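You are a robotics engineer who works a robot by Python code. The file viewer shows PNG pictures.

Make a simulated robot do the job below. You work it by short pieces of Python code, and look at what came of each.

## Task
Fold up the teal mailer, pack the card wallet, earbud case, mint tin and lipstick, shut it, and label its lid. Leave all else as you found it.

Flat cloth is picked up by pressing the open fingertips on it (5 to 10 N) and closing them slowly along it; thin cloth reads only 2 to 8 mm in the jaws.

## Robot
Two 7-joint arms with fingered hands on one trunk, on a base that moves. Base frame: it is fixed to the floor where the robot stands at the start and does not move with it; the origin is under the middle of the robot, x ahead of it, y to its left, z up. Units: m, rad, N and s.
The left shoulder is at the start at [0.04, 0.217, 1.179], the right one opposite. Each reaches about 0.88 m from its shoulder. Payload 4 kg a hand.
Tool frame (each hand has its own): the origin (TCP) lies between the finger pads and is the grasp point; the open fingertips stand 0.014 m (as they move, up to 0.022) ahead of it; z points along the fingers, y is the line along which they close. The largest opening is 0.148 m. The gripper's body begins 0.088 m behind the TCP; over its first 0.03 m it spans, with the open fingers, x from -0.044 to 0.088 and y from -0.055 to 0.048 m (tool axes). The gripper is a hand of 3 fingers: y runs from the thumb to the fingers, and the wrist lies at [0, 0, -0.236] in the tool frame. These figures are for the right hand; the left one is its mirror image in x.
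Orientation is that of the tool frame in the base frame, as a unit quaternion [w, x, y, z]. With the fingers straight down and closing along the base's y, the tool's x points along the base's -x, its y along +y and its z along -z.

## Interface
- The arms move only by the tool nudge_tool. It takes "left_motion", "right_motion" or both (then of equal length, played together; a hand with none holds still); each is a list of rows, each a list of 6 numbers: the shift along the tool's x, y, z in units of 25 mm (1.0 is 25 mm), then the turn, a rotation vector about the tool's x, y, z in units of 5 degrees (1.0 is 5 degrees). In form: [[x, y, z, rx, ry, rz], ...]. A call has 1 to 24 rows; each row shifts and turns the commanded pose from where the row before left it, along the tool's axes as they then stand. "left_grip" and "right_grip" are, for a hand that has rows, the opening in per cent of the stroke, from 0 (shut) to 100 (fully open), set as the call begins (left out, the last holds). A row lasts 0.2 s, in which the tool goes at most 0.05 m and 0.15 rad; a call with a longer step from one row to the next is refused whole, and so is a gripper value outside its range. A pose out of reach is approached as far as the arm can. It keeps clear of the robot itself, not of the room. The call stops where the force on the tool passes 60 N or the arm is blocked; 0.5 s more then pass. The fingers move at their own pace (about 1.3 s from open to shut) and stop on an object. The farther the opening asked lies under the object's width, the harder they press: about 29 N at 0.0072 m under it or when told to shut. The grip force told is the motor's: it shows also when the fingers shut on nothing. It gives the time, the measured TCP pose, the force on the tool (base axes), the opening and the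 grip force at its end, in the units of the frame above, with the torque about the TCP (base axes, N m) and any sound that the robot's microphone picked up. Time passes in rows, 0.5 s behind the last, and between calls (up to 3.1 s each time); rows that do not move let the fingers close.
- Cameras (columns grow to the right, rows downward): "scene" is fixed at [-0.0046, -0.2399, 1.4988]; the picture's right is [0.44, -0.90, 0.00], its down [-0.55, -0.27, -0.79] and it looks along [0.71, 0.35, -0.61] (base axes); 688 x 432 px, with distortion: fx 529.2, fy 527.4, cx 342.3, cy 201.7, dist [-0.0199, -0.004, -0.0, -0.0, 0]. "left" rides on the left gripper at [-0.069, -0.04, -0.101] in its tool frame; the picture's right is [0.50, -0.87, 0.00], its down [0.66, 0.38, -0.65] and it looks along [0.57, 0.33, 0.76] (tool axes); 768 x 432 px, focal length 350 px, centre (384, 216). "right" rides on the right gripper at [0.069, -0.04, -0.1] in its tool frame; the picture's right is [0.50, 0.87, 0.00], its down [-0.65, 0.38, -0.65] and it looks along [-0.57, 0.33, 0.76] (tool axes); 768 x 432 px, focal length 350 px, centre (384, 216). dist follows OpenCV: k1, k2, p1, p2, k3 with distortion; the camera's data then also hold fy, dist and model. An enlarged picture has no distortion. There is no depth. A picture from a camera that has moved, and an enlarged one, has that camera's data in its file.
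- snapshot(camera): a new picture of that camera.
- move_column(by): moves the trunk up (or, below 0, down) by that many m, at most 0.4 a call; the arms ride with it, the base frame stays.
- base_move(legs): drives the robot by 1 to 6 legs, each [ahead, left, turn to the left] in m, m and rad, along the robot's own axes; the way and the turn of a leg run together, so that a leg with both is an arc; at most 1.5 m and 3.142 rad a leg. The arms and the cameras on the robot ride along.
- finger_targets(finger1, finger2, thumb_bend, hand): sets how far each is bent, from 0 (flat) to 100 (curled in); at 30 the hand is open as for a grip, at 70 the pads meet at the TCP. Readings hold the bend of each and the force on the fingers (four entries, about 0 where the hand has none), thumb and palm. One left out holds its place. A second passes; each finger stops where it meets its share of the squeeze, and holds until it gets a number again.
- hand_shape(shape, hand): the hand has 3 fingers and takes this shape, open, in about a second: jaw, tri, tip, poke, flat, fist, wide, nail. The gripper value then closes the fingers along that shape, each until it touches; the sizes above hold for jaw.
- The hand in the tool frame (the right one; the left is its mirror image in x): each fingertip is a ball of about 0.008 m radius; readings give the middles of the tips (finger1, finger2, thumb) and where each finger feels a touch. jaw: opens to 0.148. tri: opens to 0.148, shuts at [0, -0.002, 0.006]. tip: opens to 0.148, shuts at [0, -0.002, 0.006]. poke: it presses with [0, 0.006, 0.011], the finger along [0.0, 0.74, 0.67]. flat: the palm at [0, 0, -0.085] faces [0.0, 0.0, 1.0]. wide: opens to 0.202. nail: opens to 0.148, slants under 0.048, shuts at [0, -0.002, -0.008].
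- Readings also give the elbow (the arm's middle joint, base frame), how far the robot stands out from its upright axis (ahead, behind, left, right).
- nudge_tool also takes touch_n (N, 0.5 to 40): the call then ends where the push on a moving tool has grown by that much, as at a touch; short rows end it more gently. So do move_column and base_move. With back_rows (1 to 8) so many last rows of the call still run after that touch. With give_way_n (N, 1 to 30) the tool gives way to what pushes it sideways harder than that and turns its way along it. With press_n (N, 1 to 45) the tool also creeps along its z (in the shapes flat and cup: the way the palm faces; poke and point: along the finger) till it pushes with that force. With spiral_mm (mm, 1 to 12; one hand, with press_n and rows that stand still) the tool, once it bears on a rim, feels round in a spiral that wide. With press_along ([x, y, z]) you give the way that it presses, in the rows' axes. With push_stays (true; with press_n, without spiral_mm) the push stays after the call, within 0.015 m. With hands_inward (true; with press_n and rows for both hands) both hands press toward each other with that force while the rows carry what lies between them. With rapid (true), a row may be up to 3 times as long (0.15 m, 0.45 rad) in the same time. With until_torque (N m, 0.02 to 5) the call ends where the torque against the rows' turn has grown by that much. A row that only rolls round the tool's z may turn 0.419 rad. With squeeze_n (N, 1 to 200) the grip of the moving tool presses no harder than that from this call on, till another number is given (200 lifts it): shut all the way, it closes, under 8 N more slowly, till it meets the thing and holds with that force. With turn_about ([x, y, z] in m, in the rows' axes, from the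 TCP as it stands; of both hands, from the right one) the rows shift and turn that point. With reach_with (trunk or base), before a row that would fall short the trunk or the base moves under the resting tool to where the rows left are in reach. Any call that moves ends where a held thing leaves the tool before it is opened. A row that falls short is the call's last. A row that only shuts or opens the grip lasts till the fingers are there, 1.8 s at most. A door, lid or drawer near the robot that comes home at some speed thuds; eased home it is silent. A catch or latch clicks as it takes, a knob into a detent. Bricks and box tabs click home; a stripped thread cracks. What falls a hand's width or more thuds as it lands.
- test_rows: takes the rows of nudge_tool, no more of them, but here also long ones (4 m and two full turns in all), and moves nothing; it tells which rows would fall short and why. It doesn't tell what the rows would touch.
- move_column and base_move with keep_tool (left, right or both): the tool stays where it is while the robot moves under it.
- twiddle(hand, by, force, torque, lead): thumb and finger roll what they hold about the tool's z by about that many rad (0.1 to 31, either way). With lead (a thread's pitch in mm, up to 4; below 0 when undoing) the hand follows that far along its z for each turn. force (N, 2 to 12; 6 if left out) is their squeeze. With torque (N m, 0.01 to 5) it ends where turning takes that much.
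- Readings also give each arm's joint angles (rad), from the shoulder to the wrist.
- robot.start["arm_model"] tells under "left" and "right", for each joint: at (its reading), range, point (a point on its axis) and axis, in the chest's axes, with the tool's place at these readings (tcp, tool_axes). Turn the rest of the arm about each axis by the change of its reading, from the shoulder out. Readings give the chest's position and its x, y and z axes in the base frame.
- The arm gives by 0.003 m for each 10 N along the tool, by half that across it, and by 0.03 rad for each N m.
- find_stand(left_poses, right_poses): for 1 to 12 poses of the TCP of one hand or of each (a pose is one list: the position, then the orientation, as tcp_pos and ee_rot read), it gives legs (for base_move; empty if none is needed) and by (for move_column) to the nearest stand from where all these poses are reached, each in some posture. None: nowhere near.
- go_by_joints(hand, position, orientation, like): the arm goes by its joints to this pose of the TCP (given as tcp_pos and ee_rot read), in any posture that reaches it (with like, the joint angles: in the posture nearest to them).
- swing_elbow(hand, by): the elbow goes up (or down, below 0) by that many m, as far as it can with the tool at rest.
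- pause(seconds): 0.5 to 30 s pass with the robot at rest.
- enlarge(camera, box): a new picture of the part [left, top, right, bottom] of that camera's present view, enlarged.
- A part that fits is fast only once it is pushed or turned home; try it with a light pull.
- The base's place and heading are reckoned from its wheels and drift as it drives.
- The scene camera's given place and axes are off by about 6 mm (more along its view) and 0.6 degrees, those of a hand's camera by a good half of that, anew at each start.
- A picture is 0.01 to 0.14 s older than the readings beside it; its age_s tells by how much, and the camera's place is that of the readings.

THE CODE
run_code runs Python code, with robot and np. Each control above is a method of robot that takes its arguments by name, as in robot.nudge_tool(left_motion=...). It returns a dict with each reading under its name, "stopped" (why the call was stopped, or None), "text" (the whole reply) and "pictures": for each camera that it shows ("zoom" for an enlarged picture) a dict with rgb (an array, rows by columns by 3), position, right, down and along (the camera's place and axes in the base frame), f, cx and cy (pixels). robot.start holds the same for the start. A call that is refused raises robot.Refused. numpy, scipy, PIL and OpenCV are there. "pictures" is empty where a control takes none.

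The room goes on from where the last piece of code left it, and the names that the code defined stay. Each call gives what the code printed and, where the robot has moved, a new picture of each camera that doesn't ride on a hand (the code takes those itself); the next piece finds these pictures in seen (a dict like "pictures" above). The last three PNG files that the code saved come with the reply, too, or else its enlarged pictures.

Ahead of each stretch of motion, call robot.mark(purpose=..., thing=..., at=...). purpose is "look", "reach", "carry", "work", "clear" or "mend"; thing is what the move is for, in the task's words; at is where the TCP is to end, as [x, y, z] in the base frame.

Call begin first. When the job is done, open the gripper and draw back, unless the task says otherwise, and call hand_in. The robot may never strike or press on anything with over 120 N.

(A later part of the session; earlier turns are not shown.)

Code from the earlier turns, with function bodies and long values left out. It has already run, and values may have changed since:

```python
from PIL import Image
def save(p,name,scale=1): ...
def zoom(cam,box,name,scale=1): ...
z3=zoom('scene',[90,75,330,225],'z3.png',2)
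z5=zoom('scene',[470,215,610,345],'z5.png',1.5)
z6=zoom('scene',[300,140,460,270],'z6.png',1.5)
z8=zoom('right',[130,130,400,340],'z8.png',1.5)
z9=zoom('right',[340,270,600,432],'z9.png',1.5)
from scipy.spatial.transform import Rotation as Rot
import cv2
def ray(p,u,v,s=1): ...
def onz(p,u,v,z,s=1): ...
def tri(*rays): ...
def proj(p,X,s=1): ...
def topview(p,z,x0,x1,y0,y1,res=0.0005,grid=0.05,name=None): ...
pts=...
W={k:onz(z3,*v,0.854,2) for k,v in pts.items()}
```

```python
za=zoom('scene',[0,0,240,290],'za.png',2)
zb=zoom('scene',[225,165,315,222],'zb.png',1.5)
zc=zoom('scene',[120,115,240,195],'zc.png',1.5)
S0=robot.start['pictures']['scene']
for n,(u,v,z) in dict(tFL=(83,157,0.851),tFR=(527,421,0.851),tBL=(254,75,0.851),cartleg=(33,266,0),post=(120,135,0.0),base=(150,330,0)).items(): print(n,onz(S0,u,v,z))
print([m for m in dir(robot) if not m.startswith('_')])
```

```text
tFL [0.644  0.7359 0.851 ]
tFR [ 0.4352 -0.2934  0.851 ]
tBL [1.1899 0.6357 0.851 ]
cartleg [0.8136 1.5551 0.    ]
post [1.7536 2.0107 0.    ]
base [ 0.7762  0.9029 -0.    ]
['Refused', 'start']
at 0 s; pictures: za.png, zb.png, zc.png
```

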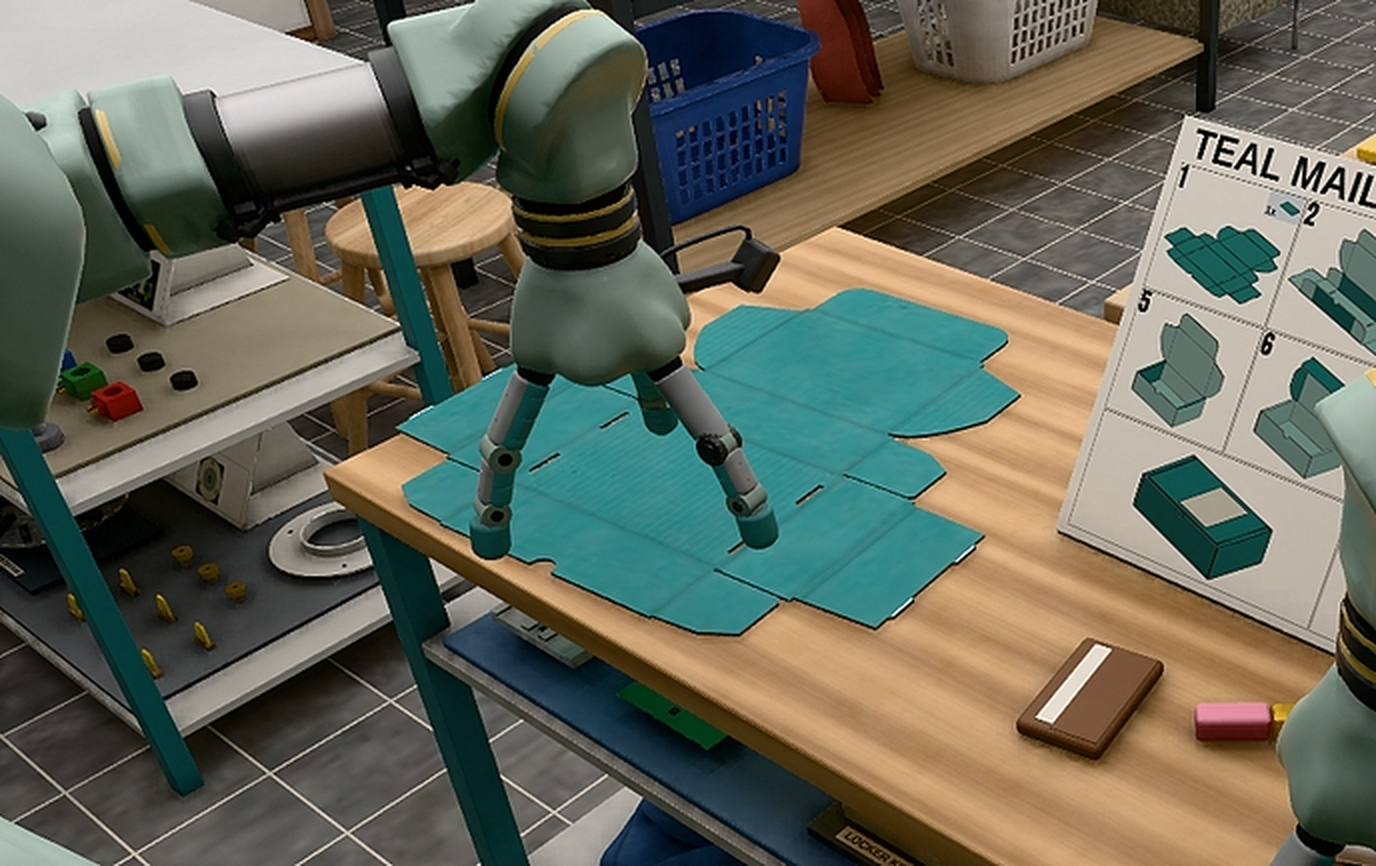

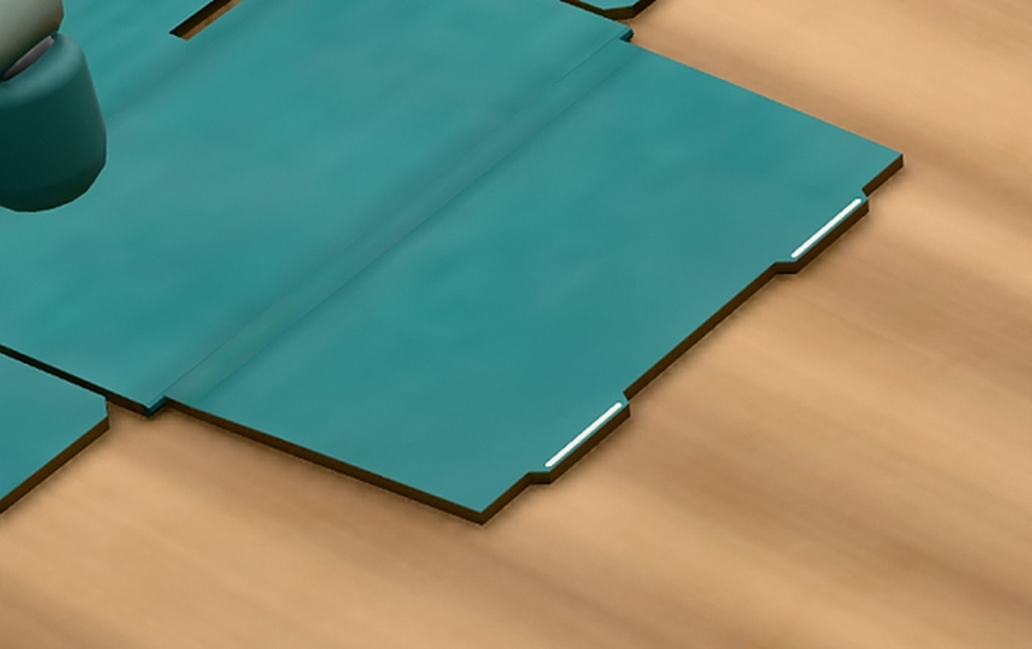

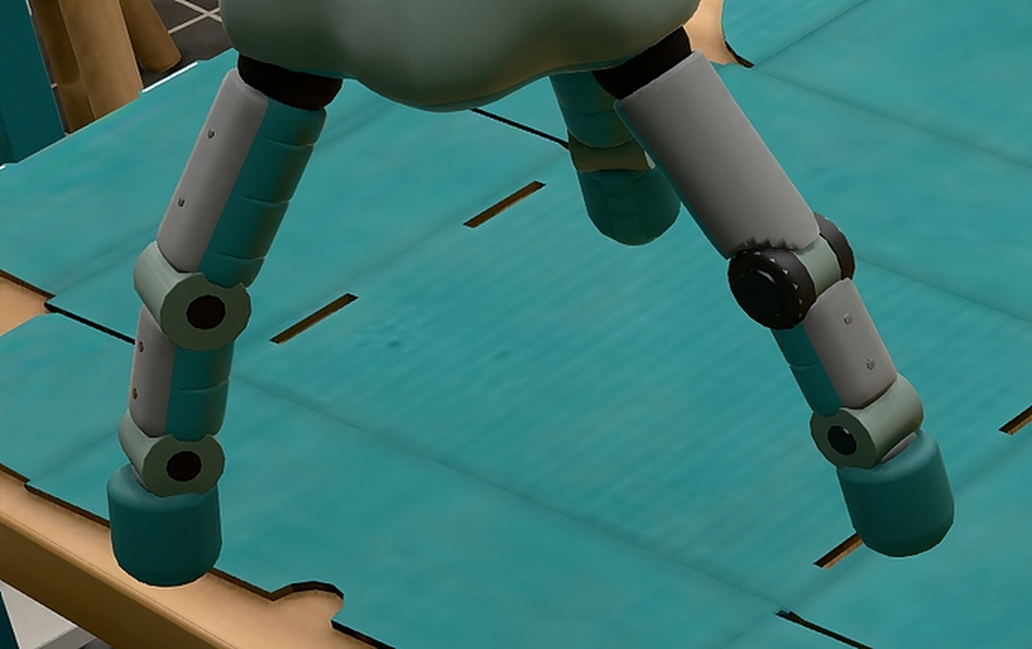

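```python
from scipy.spatial.transform import Slerp
from scipy.optimize import least_squares
ST=dict(robot.start)
def upd(r,show=True):
    for k,v in r.items():
        if k not in('pictures',): ST[k]=v
    if show:
        print('t',r.get('t'),'stopped:',r.get('stopped'))
        for h in('left','right'):
            if h+'_tcp_pos' in r: print(' ',h,np.array(r[h+'_tcp_pos']),'F',r[h+'_contact_force'],'T',r[h+'_wrist_torque'],'gap',r[h+'_finger_gap'],'gf',r[h+'_finger_force'],'ff',r.get(h+'_finger forces'))
        known=('t:','left_','right_','trunk travel','robot x','stands out','chest ')
        for l in r['text'].split('\n'):
            if not l.startswith(known): print('  |',l)
    return r
def q2R(q): return Rot.from_quat([q[1],q[2],q[3],q[0]]).as_matrix()
def R2q(R): q=Rot.from_matrix(R).as_quat(); return [q[3],q[0],q[1],q[2]]
def pose(h): return np.array(ST[h+'_tcp_pos'],float),q2R(ST[h+'_ee_rot'])
def rv(ax,deg): ax=np.array(ax,float); return Rot.from_rotvec(ax/np.linalg.norm(ax)*np.radians(deg)).as_matrix()
def unit(v): v=np.array(v,float); return v/np.linalg.norm(v)
def Rzy(z,y):
    z=unit(z); y=np.array(y,float); y=unit(y-z*(y@z)); return np.stack([np.cross(y,z),y,z],1)
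def torows(p,R,poses):
    rows=[]
    for p2,R2 in poses:
        rows.append(list(R.T@(p2-p)/0.025)+list(Rot.from_matrix(R.T@R2).as_rotvec()/np.radians(5))); p,R=p2,R2
    return [[float(x) for x in r] for r in rows]
def interp(p,R,wps,dl=0.03,da=0.11,n=None):
    # waypoints -> evenly timed poses
    P=[p]+[w[0] for w in wps]; Rs=Rot.from_matrix([R]+[w[1] for w in wps])
    c=[max(np.linalg.norm(P[i+1]-P[i])/dl,(Rs[i].inv()*Rs[i+1]).magnitude()/da,1e-6) for i in range(len(wps))]
    s=np.r_[0,np.cumsum(c)]
    if n is None: n=max(1,int(np.ceil(s[-1]-1e-6)))
    t=np.linspace(0,s[-1],n+1)[1:]; t[-1]=s[-1]
    P=np.array(P); Q=np.stack([np.interp(t,s,P[:,k]) for k in range(3)],1)
    return list(zip(Q,Slerp(s,Rs)(t).as_matrix()))
AM=robot.start['arm_model']
def fk(h,q,cp=None,cR=None):
    m=AM[h]; R=np.eye(3); t=np.zeros(3); pts=[]
    for i in range(7):
        a=np.array(m['axis'][i]); p=np.array(m['point'][i]); pts.append(R@p+t)
        Ri=Rot.from_rotvec(a/np.linalg.norm(a)*(q[i]-m['at'][i])).as_matrix()
        t=R@(p-Ri@p)+t; R=R@Ri
    if cp is None: cp=np.array(ST['chest position']); cR=np.array(ST['chest axes']).T
    return cR@(R@np.array(m['tcp'])+t)+cp, cR@R@np.array(m['tool_axes']).T, np.array(pts)@cR.T+cp
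def ik(h,p,R,q0,cp=None,cR=None,w=0.003):
    rg=np.array(AM[h]['range']); q0=np.clip(q0,rg[:,0]+0.031,rg[:,1]-0.031)
    def f(q):
        a,b,_=fk(h,q,cp,cR); return np.r_[a-p,0.2*Rot.from_matrix(b@R.T).as_rotvec(),w*(q-q0)]
    s=least_squares(f,q0,bounds=(rg[:,0]+0.03,rg[:,1]-0.03),xtol=1e-5,ftol=1e-6)
    return s.x,np.linalg.norm(s.fun[:6])
for h in('left','right'):
    a,b,c=fk(h,ST[h+'_joint angles']); print(a,ST[h+'_tcp_pos'],c[3],ST[h+'_elbow'])
Z=np.array([0,0,1.]); 
BO=np.array([0.748,0.488,0.854]); BR_=rv(Z,-5.5)
def B(u,v,w=0): return BO+BR_@np.array([u,v,w])
def Bd(u,v,w=0): return BR_@np.array([u,v,w],float)
cp=np.array([0.25,0.536,1.179]); cR=rv(Z,-5.5)
for nm,h,p,R in [('hold','right',B(-0.02,-0.05,0.014),Rzy(Bd(0.2,0.5,-1),Bd(0,1,0))),
   ('ear thumb out','left',B(0.105,0.17,0.014),Rzy(Bd(0,-0.4,-1),Bd(0,-1,0))),
   ('ear fingers out','left',B(0.105,0.17,0.014),Rzy(Bd(0,-0.4,-1),Bd(0,1,0))),
   ('front','left',B(-0.14,0.05,0.0),Rzy(Bd(0.4,-0.2,-1),Bd(1,0,0))),
   ('side','right',B(0,-0.25,0.014),Rzy(Bd(0,0.4,-1),Bd(0,1,0)))]:
    for d in (0,3,-3):
        q0=np.array(ST[h+'_joint angles']); q0[6]+=d
        q,e=ik(h,p,R,q0,cp,cR); print(nm,d,q.round(2),round(e,4),fk(h,q,cp,cR)[2][3].round(2))
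```

```text
[0.5387 0.3273 1.0154] [0.5437, 0.3283, 1.0118] [0.2999 0.4711 1.2227] [0.3009, 0.4686, 1.2233]
[ 0.4215 -0.1503  0.9956] [0.427, -0.1499, 0.9921] [ 0.3478 -0.4151  1.1803] [0.3461, -0.414, 1.1807]
hold 0 [ 1.04  0.6  -1.19  1.93 -2.41  1.52  2.28] 0.0001 [0.52 0.11 1.03]
hold 3 [ 1.15  0.63 -1.34  1.93 -2.32  1.38  2.38] 0.0001 [0.53 0.1  1.06]
hold -3 [ 0.73  0.4  -0.7   1.93 -2.83  2.05  1.84] 0.0002 [0.5  0.17 0.94]
ear thumb out 0 [ 1.87  0.52 -2.54  1.74 -2.17  0.29 -2.97] 0.0934 [0.64 0.88 1.25]
ear thumb out 3 [ 1.3   0.54 -1.34  1.11 -1.97  1.62  1.6 ] 0.0 [0.64 0.88 1.1 ]
ear thumb out -3 [ 1.87  0.52 -2.54  1.74 -2.17  0.29 -2.97] 0.0934 [0.64 0.88 1.25]
ear fingers out 0 [ 1.3   0.54 -1.35  1.11 -1.96  1.61 -1.54] 0.0 [0.64 0.88 1.1 ]
ear fingers out 3 [ 1.38  0.55 -1.51  1.11 -1.81  1.51 -1.51] 0.0003 [0.64 0.88 1.12]
ear fingers out -3 [ 1.23  0.52 -1.19  1.11 -2.12  1.72 -1.59] 0.0001 [0.63 0.87 1.08]
front 0 [ 1.62  0.37 -2.12  2.43 -2.83  1.5  -1.27] 0.0008 [0.66 0.82 1.18]
front 3 [ 0.24  0.42 -0.29  2.27 -2.83  2.08  2.97] 0.1155 [0.43 0.88 0.86]
front -3 [ 1.59  0.38 -2.09  2.43 -2.83  1.53 -1.31] 0.0014 [0.66 0.83 1.17]
side 0 [ 1.13  0.9  -1.2   1.62 -2.02  1.64  1.72] 0.0001 [0.47 0.03 1.08]
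side 3 [ 1.18  0.91 -1.28  1.62 -1.97  1.59  1.74] 0.0001 [0.47 0.02 1.1 ]
side -3 [ 0.73  0.62 -0.42  1.62 -2.83  2.4   1.22] 0.0001 [0.47 0.09 0.97]
at 0 s; pictures: none, as the robot has not moved
```

```python
robot.mark(purpose='reach',thing='teal mailer',at=[0.82,0.81,1.01])
r=upd(robot.base_move(legs=[[0.220,0.549,-0.09]]))
print(r['robot x, y, heading'],r['chest position'])
r=upd(robot.hand_shape(shape='nail',hand='left'))
def snap(cam,name=None,scale=1.5):
    p=robot.snapshot(camera=cam)['pictures'][cam]
    if name: save(p,name,scale)
    return p
L1=snap('left','l1.png'); R1=snap('right','r1.png'); S1=snap('scene')
print({k:v for k,v in S1.items() if k!='rgb'})
```

```text
t 3.5 stopped: None
  left [0.816  0.8165 1.0132] F [0.3, -0.7, 0.6] T [0.02, 0.01, -0.01] gap 0.1482 gf 0.0 ff [0.1, 0.0, 0.0, 0.0, 0.0, 0.0]
  right [0.6537 0.3517 0.9917] F [0.2, 0.5, -0.7] T [-0.01, 0.01, -0.02] gap 0.1478 gf 0.1 ff [0.1, 0.0, 0.0, 0.0, 0.0, 0.0]
[0.2433, 0.5446, -0.093] [0.249, 0.5429, 1.179]
t 4.4 stopped: None
  left [0.8173 0.819  1.0116] F [-0.6, -0.4, 1.6] T [0.01, 0.02, -0.03] gap 0.1482 gf 0.1 ff [0.0, 0.0, 0.0, 0.0, 0.1, 0.0]
  right [0.6564 0.3534 0.9933] F [-0.2, -0.1, -0.8] T [0.01, -0.01, -0.02] gap 0.1478 gf 0.0 ff [0.1, 0.1, 0.1, 0.0, 0.1, 0.0]
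{'position': array([-0.0046, -0.2399,  1.4988]), 'right': array([ 0.4409, -0.8976,  0.    ]), 'down': array([-0.5462, -0.2683, -0.7935]), 'along': array([ 0.7122,  0.3498, -0.6085]), 'f': 529.2, 'cx': 342.3, 'cy': 201.7, 'fy': 527.4, 'dist': array([-0.0199, -0.004 , -0.    , -0.    ,  0.    ]), 'model': 'radial', 'age_s': 0.088}
at 4 s; pictures: scene, l1.png, r1.png
```

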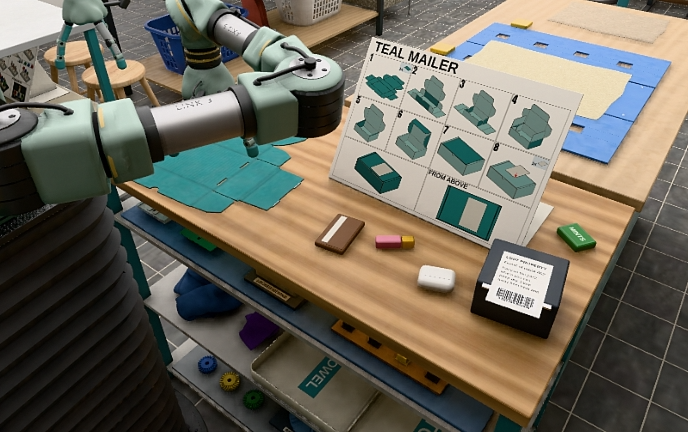

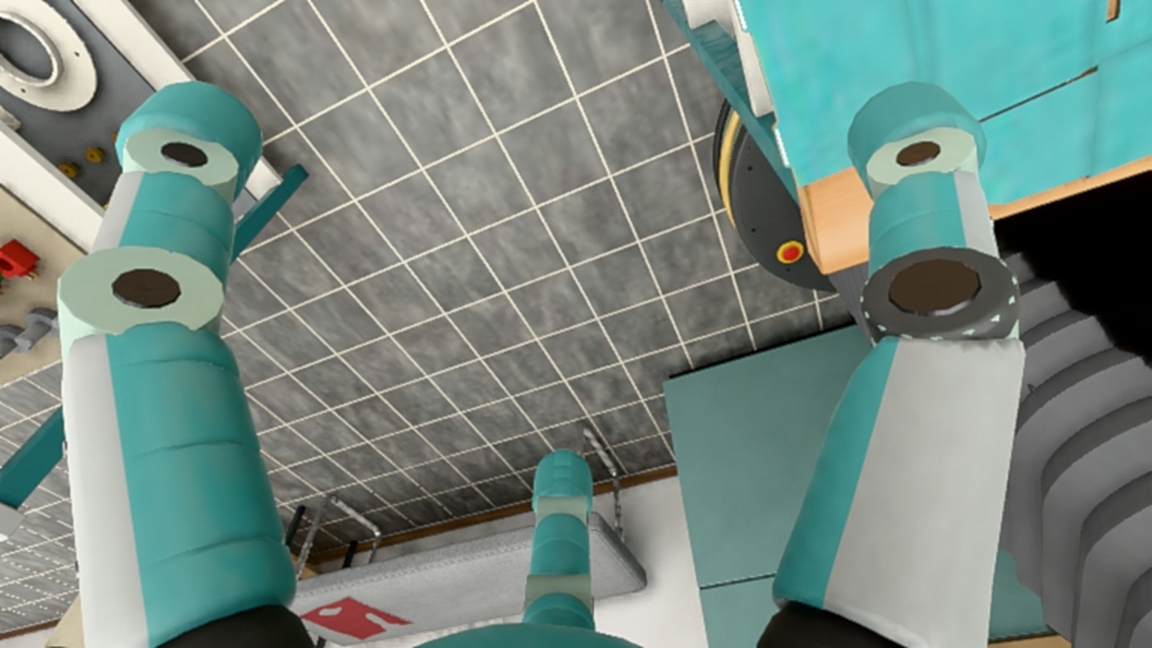

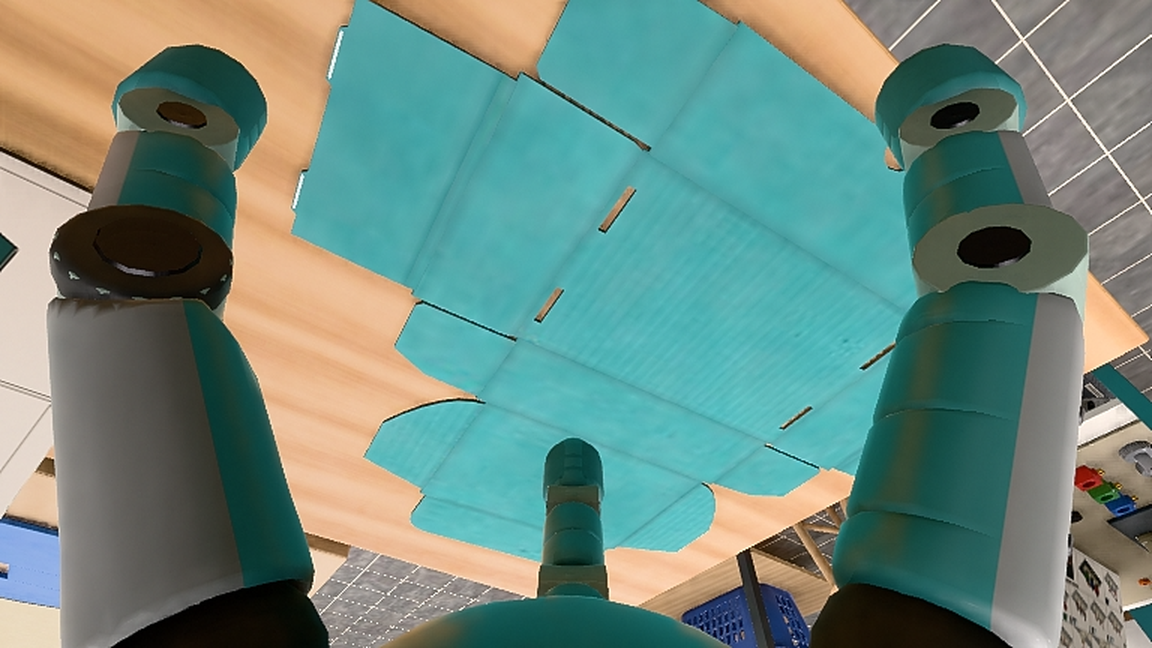

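```python
zcard=zoom('scene',[410,130,570,250],'zcard.png',1.8)
zit=zoom('scene',[305,190,625,345],'zit.png',2)
topview(R1,0.854,0.55,1.10,0.18,0.80,name='t2.png');
```

```text
at 4 s; pictures: zcard.png, zit.png, t2.png
```

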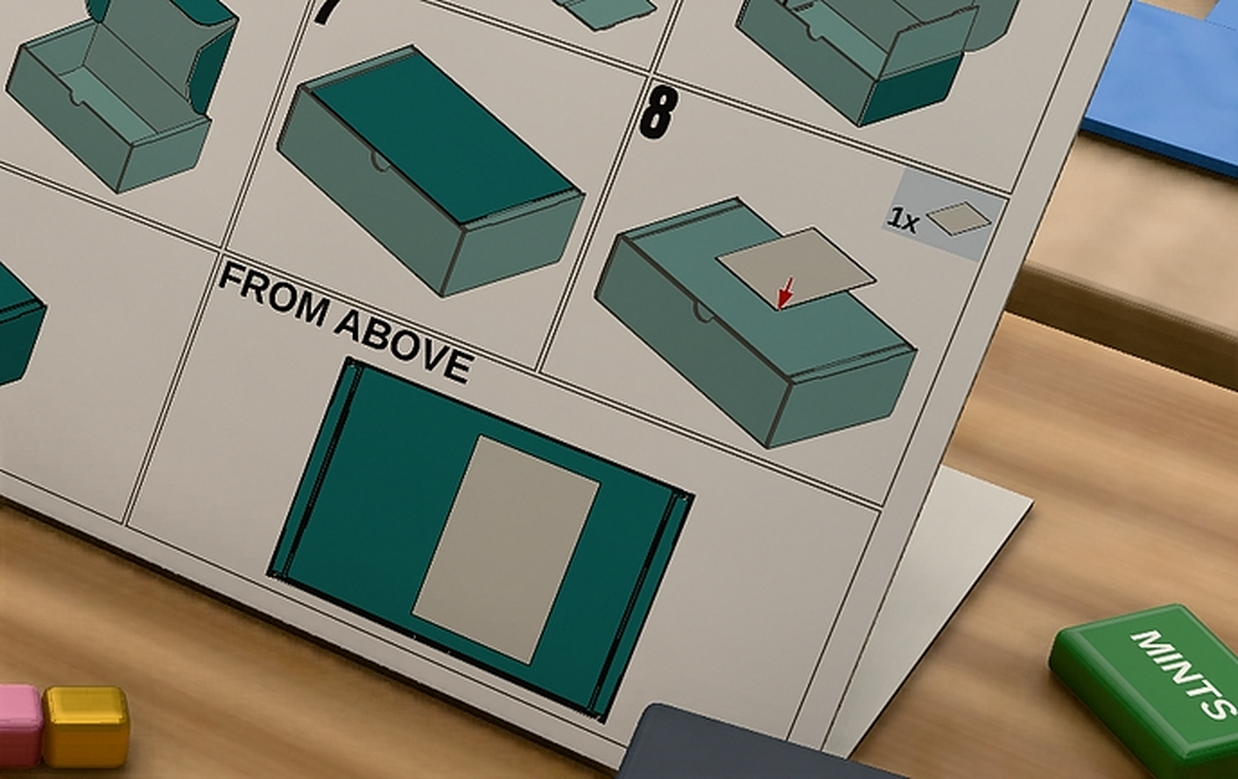

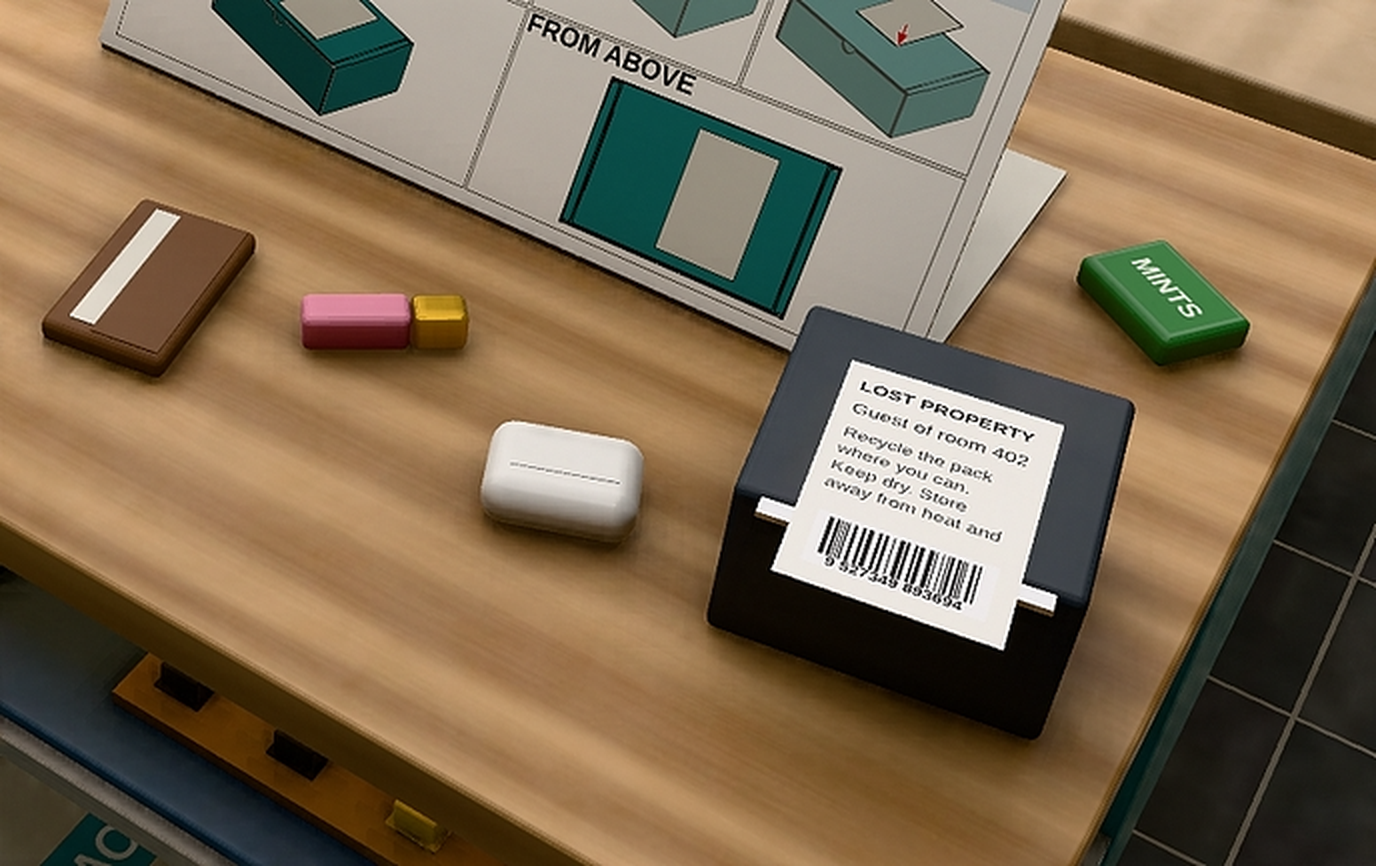

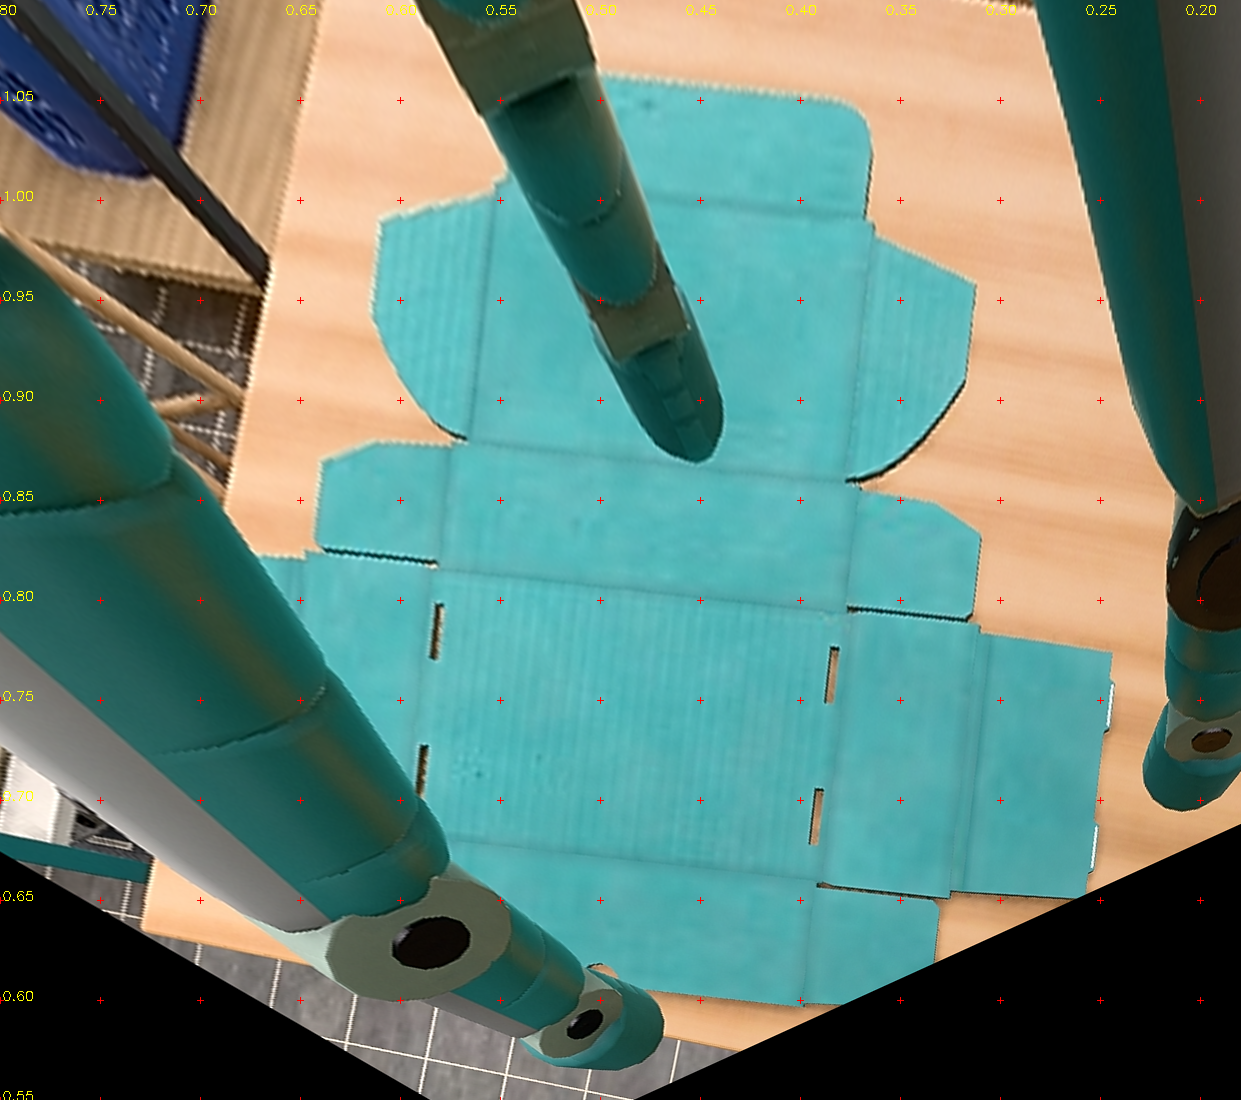

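```python
def plan(h,wps,dl=0.03,da=0.12,n=None,start=None):
    p,R=start if start else pose(h)
    ps=interp(p,R,wps,dl,da,n); return torows(p,R,ps),ps
def chk(**kw):
    r=robot.test_rows(**kw); print('TEST:',r['text'][:600]); return r
def move(left=None,right=None,dl=0.03,da=0.12,n=None,test=False,hold=0,show=True,**kw):
    ns=[len(plan(h,w,dl,da)[0]) for h,w in(('left',left),('right',right)) if w]
    n=n or max(ns)
    a={}
    for h,w in(('left',left),('right',right)):
        if w: a[h+'_motion']=plan(h,w,dl,da,n)[0]+[[0.0]*6]*hold
    if test: print('rows',n); return chk(**a)
    return upd(robot.nudge_tool(**a,**kw),show)
BO=np.array([0.736,0.487,0.853])
pl,Rl=pose('left'); pr,Rr=pose('right')
RL=Rzy(Bd(0,-0.36,-1),Bd(0,-1,0)); PL=B(0.10,0.165,0.075)
RR=Rzy(Bd(0.3,0.25,-1),Bd(0,1,0)); PR=B(-0.03,-0.05,0.05)
mid=((pl+PL)/2+[0,0.01,0.01],Rzy(Bd(0,-0.18,-1),Bd(-1,0,0)))
wl=[mid,(PL,RL)]; wr=[(PR,RR)]
move(left=wl,right=wr,da=0.14,test=True)
```

```text
rows 23
TEST: every row is in reach
left fingertips at the last pose, as now bent (base frame): [[0.775, 0.606, 0.937], [0.916, 0.592, 0.938], [0.857, 0.714, 0.896]]
right fingertips at the last pose, as now bent (base frame): [[0.634, 0.488, 0.886], [0.769, 0.475, 0.927], [0.698, 0.362, 0.879]]
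at 4 s; pictures: scene
```

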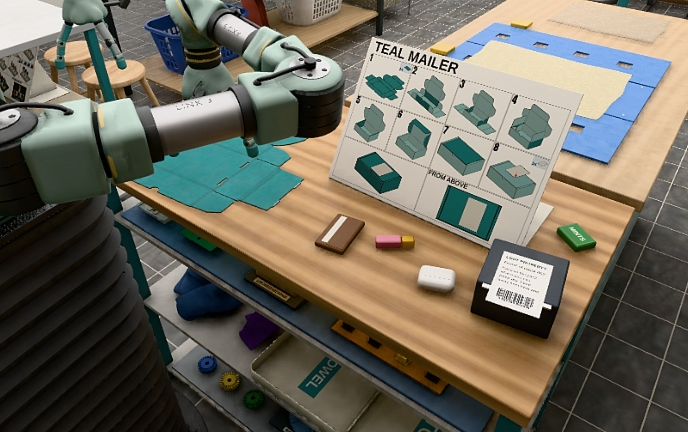

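```python
robot.mark(purpose='reach',thing='teal mailer',at=[float(x) for x in PL])
r=move(left=wl,right=wr,da=0.14,left_grip=22,right_grip=8)
print(r['left_fingertips'],r['right_fingertips'],r['left_joint angles'],r['right_joint angles'])
L2=snap('left','l2.png'); R2=snap('right','r2.png')
```

```text
t 10.5 stopped: None
  left [0.8492 0.6398 0.9279] F [0.1, 0.1, 0.6] T [0.0, -0.07, 0.02] gap 0.032 gf 0.1 ff [0.0, 0.1, 0.0, 0.1, 0.0, 0.0]
  right [0.6975 0.4402 0.9042] F [-0.8, -0.5, -0.3] T [0.0, 0.01, 0.01] gap 0.0108 gf 0.1 ff [0.1, 0.0, 0.1, 0.0, 0.0, 0.1]
  | left joints allow a turn about the tool's z of: [4.712, -1.571]
  | right joints allow a turn about the tool's z of: [0.698, -6.283]
[[-0.0205, 0.0109, -0.0082], [0.0211, 0.0126, -0.0083], [0.0004, -0.0246, -0.0085]] [[0.012, 0.0071, 0.0066], [-0.0119, 0.0072, 0.0061], [-0.0007, -0.0143, 0.0052]] [1.192, 0.492, -0.913, 1.312, -2.473, 2.096, 1.545] [1.232, 0.564, -1.339, 2.143, -2.635, 1.817, 2.466]
at 11 s; pictures: scene, l2.png, r2.png
```

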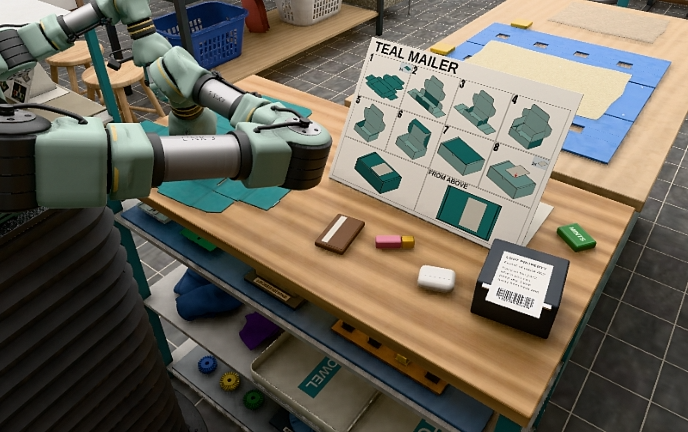

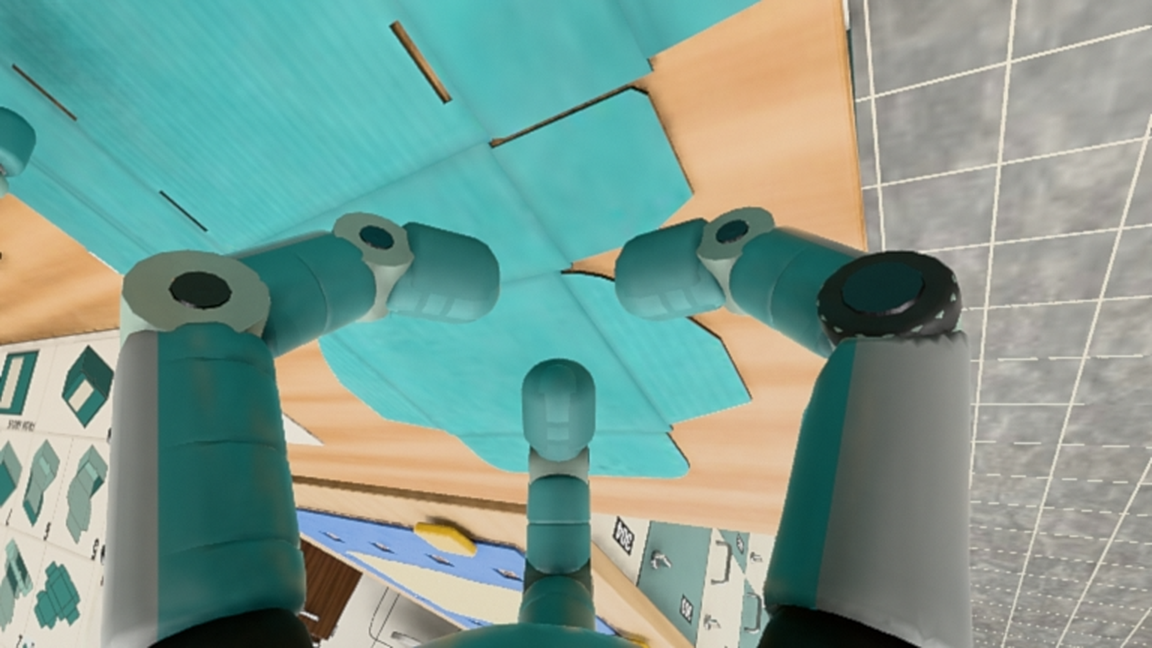

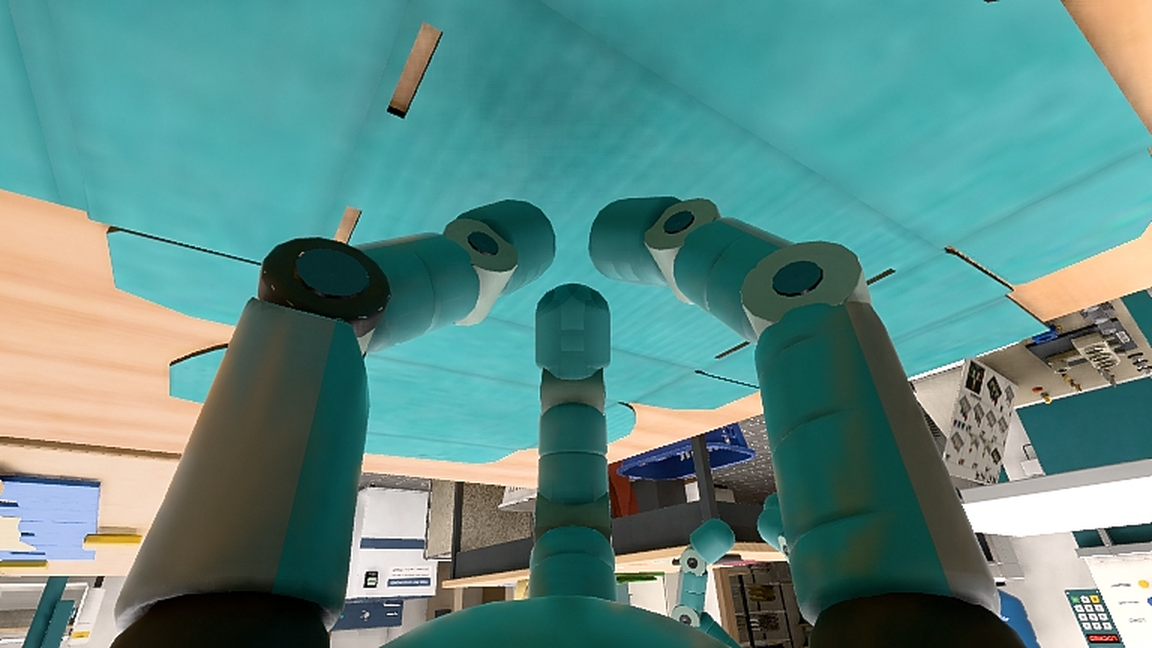

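```python
def tips(h):
    p,R=pose(h); return np.array(ST[h+'_fingertips'])@R.T+p
def shift(h,d): p,R=pose(h); return [(p+np.array(d,float),R)]
print(tips('right'))
robot.mark(purpose='reach',thing='teal mailer',at=[0.6975,0.4402,0.867])
r=move(right=shift('right',[0,0,-0.048]),dl=0.004,touch_n=3)
print(tips('right'))
```

```text
[[0.6882 0.4495 0.8962]
 [0.7108 0.4474 0.9035]
 [0.6994 0.4273 0.8963]]
t 13.1 stopped: stopped in row 10 (right hand): the force on the tool changed by as much as was asked; the commanded pose now lies on the row's line, as far along as the tool got
  left [0.8492 0.6398 0.9278] F [-0.4, -0.1, 1.0] T [-0.02, -0.02, 0.01] gap 0.032 gf 0.1 ff [0.1, 0.0, 0.0, 0.0, 0.0, 0.1]
  right [0.6992 0.4398 0.8706] F [0.9, -0.6, -0.4] T [0.02, 0.0, -0.01] gap 0.0109 gf 0.1 ff [0.0, 0.0, 0.0, 0.1, 0.5, 0.0]
  | right joints allow a turn about the tool's z of: [0.698, -6.283]
  | stopped in row 10 (right hand): the force on the tool changed by as much as was asked; the commanded pose now lies on the row's line, as far along as the tool got
[[0.6899 0.4491 0.8626]
 [0.7125 0.447  0.8699]
 [0.7011 0.4269 0.8628]]
at 13 s; pictures: scene
```

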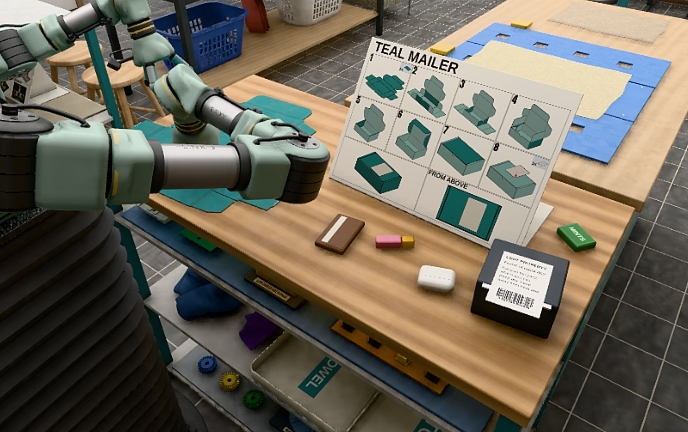

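```python
R3=snap('right'); 
BO=np.array([0.736,0.487,0.8545])
def rect(p,O,U,V,u0,u1,v0,v1,res=0.0004,grid=0.02,name=None):
    us=np.arange(u1,u0,-res); vs=np.arange(v1,v0,-res)
    UU,VV=np.meshgrid(us,vs,indexing='ij')
    P=O+UU.ravel()[:,None]*U+VV.ravel()[:,None]*V
    uv=proj(p,P).astype('float32'); uv[(P-p['position'])@p['along']<0.005]=-50
    im=np.ascontiguousarray(cv2.remap(np.asarray(p['rgb']).astype('uint8'),uv[:,0].reshape(UU.shape),uv[:,1].reshape(UU.shape),cv2.INTER_CUBIC))
    if grid:
        for x in np.arange(np.ceil(u0/grid)*grid,u1,grid):
            r=int(round((u1-x)/res)); cv2.putText(im,'%d'%round(x*1000),(2,r+4),0,0.4,(255,255,0),1)
            for y in np.arange(np.ceil(v0/grid)*grid,v1,grid):
                c=int(round((v1-y)/res)); cv2.drawMarker(im,(c,r),(255,0,0),cv2.MARKER_CROSS,5,1)
        for y in np.arange(np.ceil(v0/grid)*grid,v1,grid):
            c=int(round((v1-y)/res)); cv2.putText(im,'%d'%round(y*1000),(c-12,12),0,0.4,(255,255,0),1)
    if name: Image.fromarray(im).save(name)
    return im
rect(R1,BO,Bd(1,0),Bd(0,1),-0.15,0.34,-0.26,0.26,name='a.png')
rect(L2,BO,Bd(1,0),Bd(0,1),-0.0,0.34,-0.12,0.24,name='b.png')
rect(R2,BO,Bd(1,0),Bd(0,1),-0.15,0.2,-0.2,0.2,name='c.png');
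```

```text
at 13 s; pictures: a.png, b.png, c.png
```

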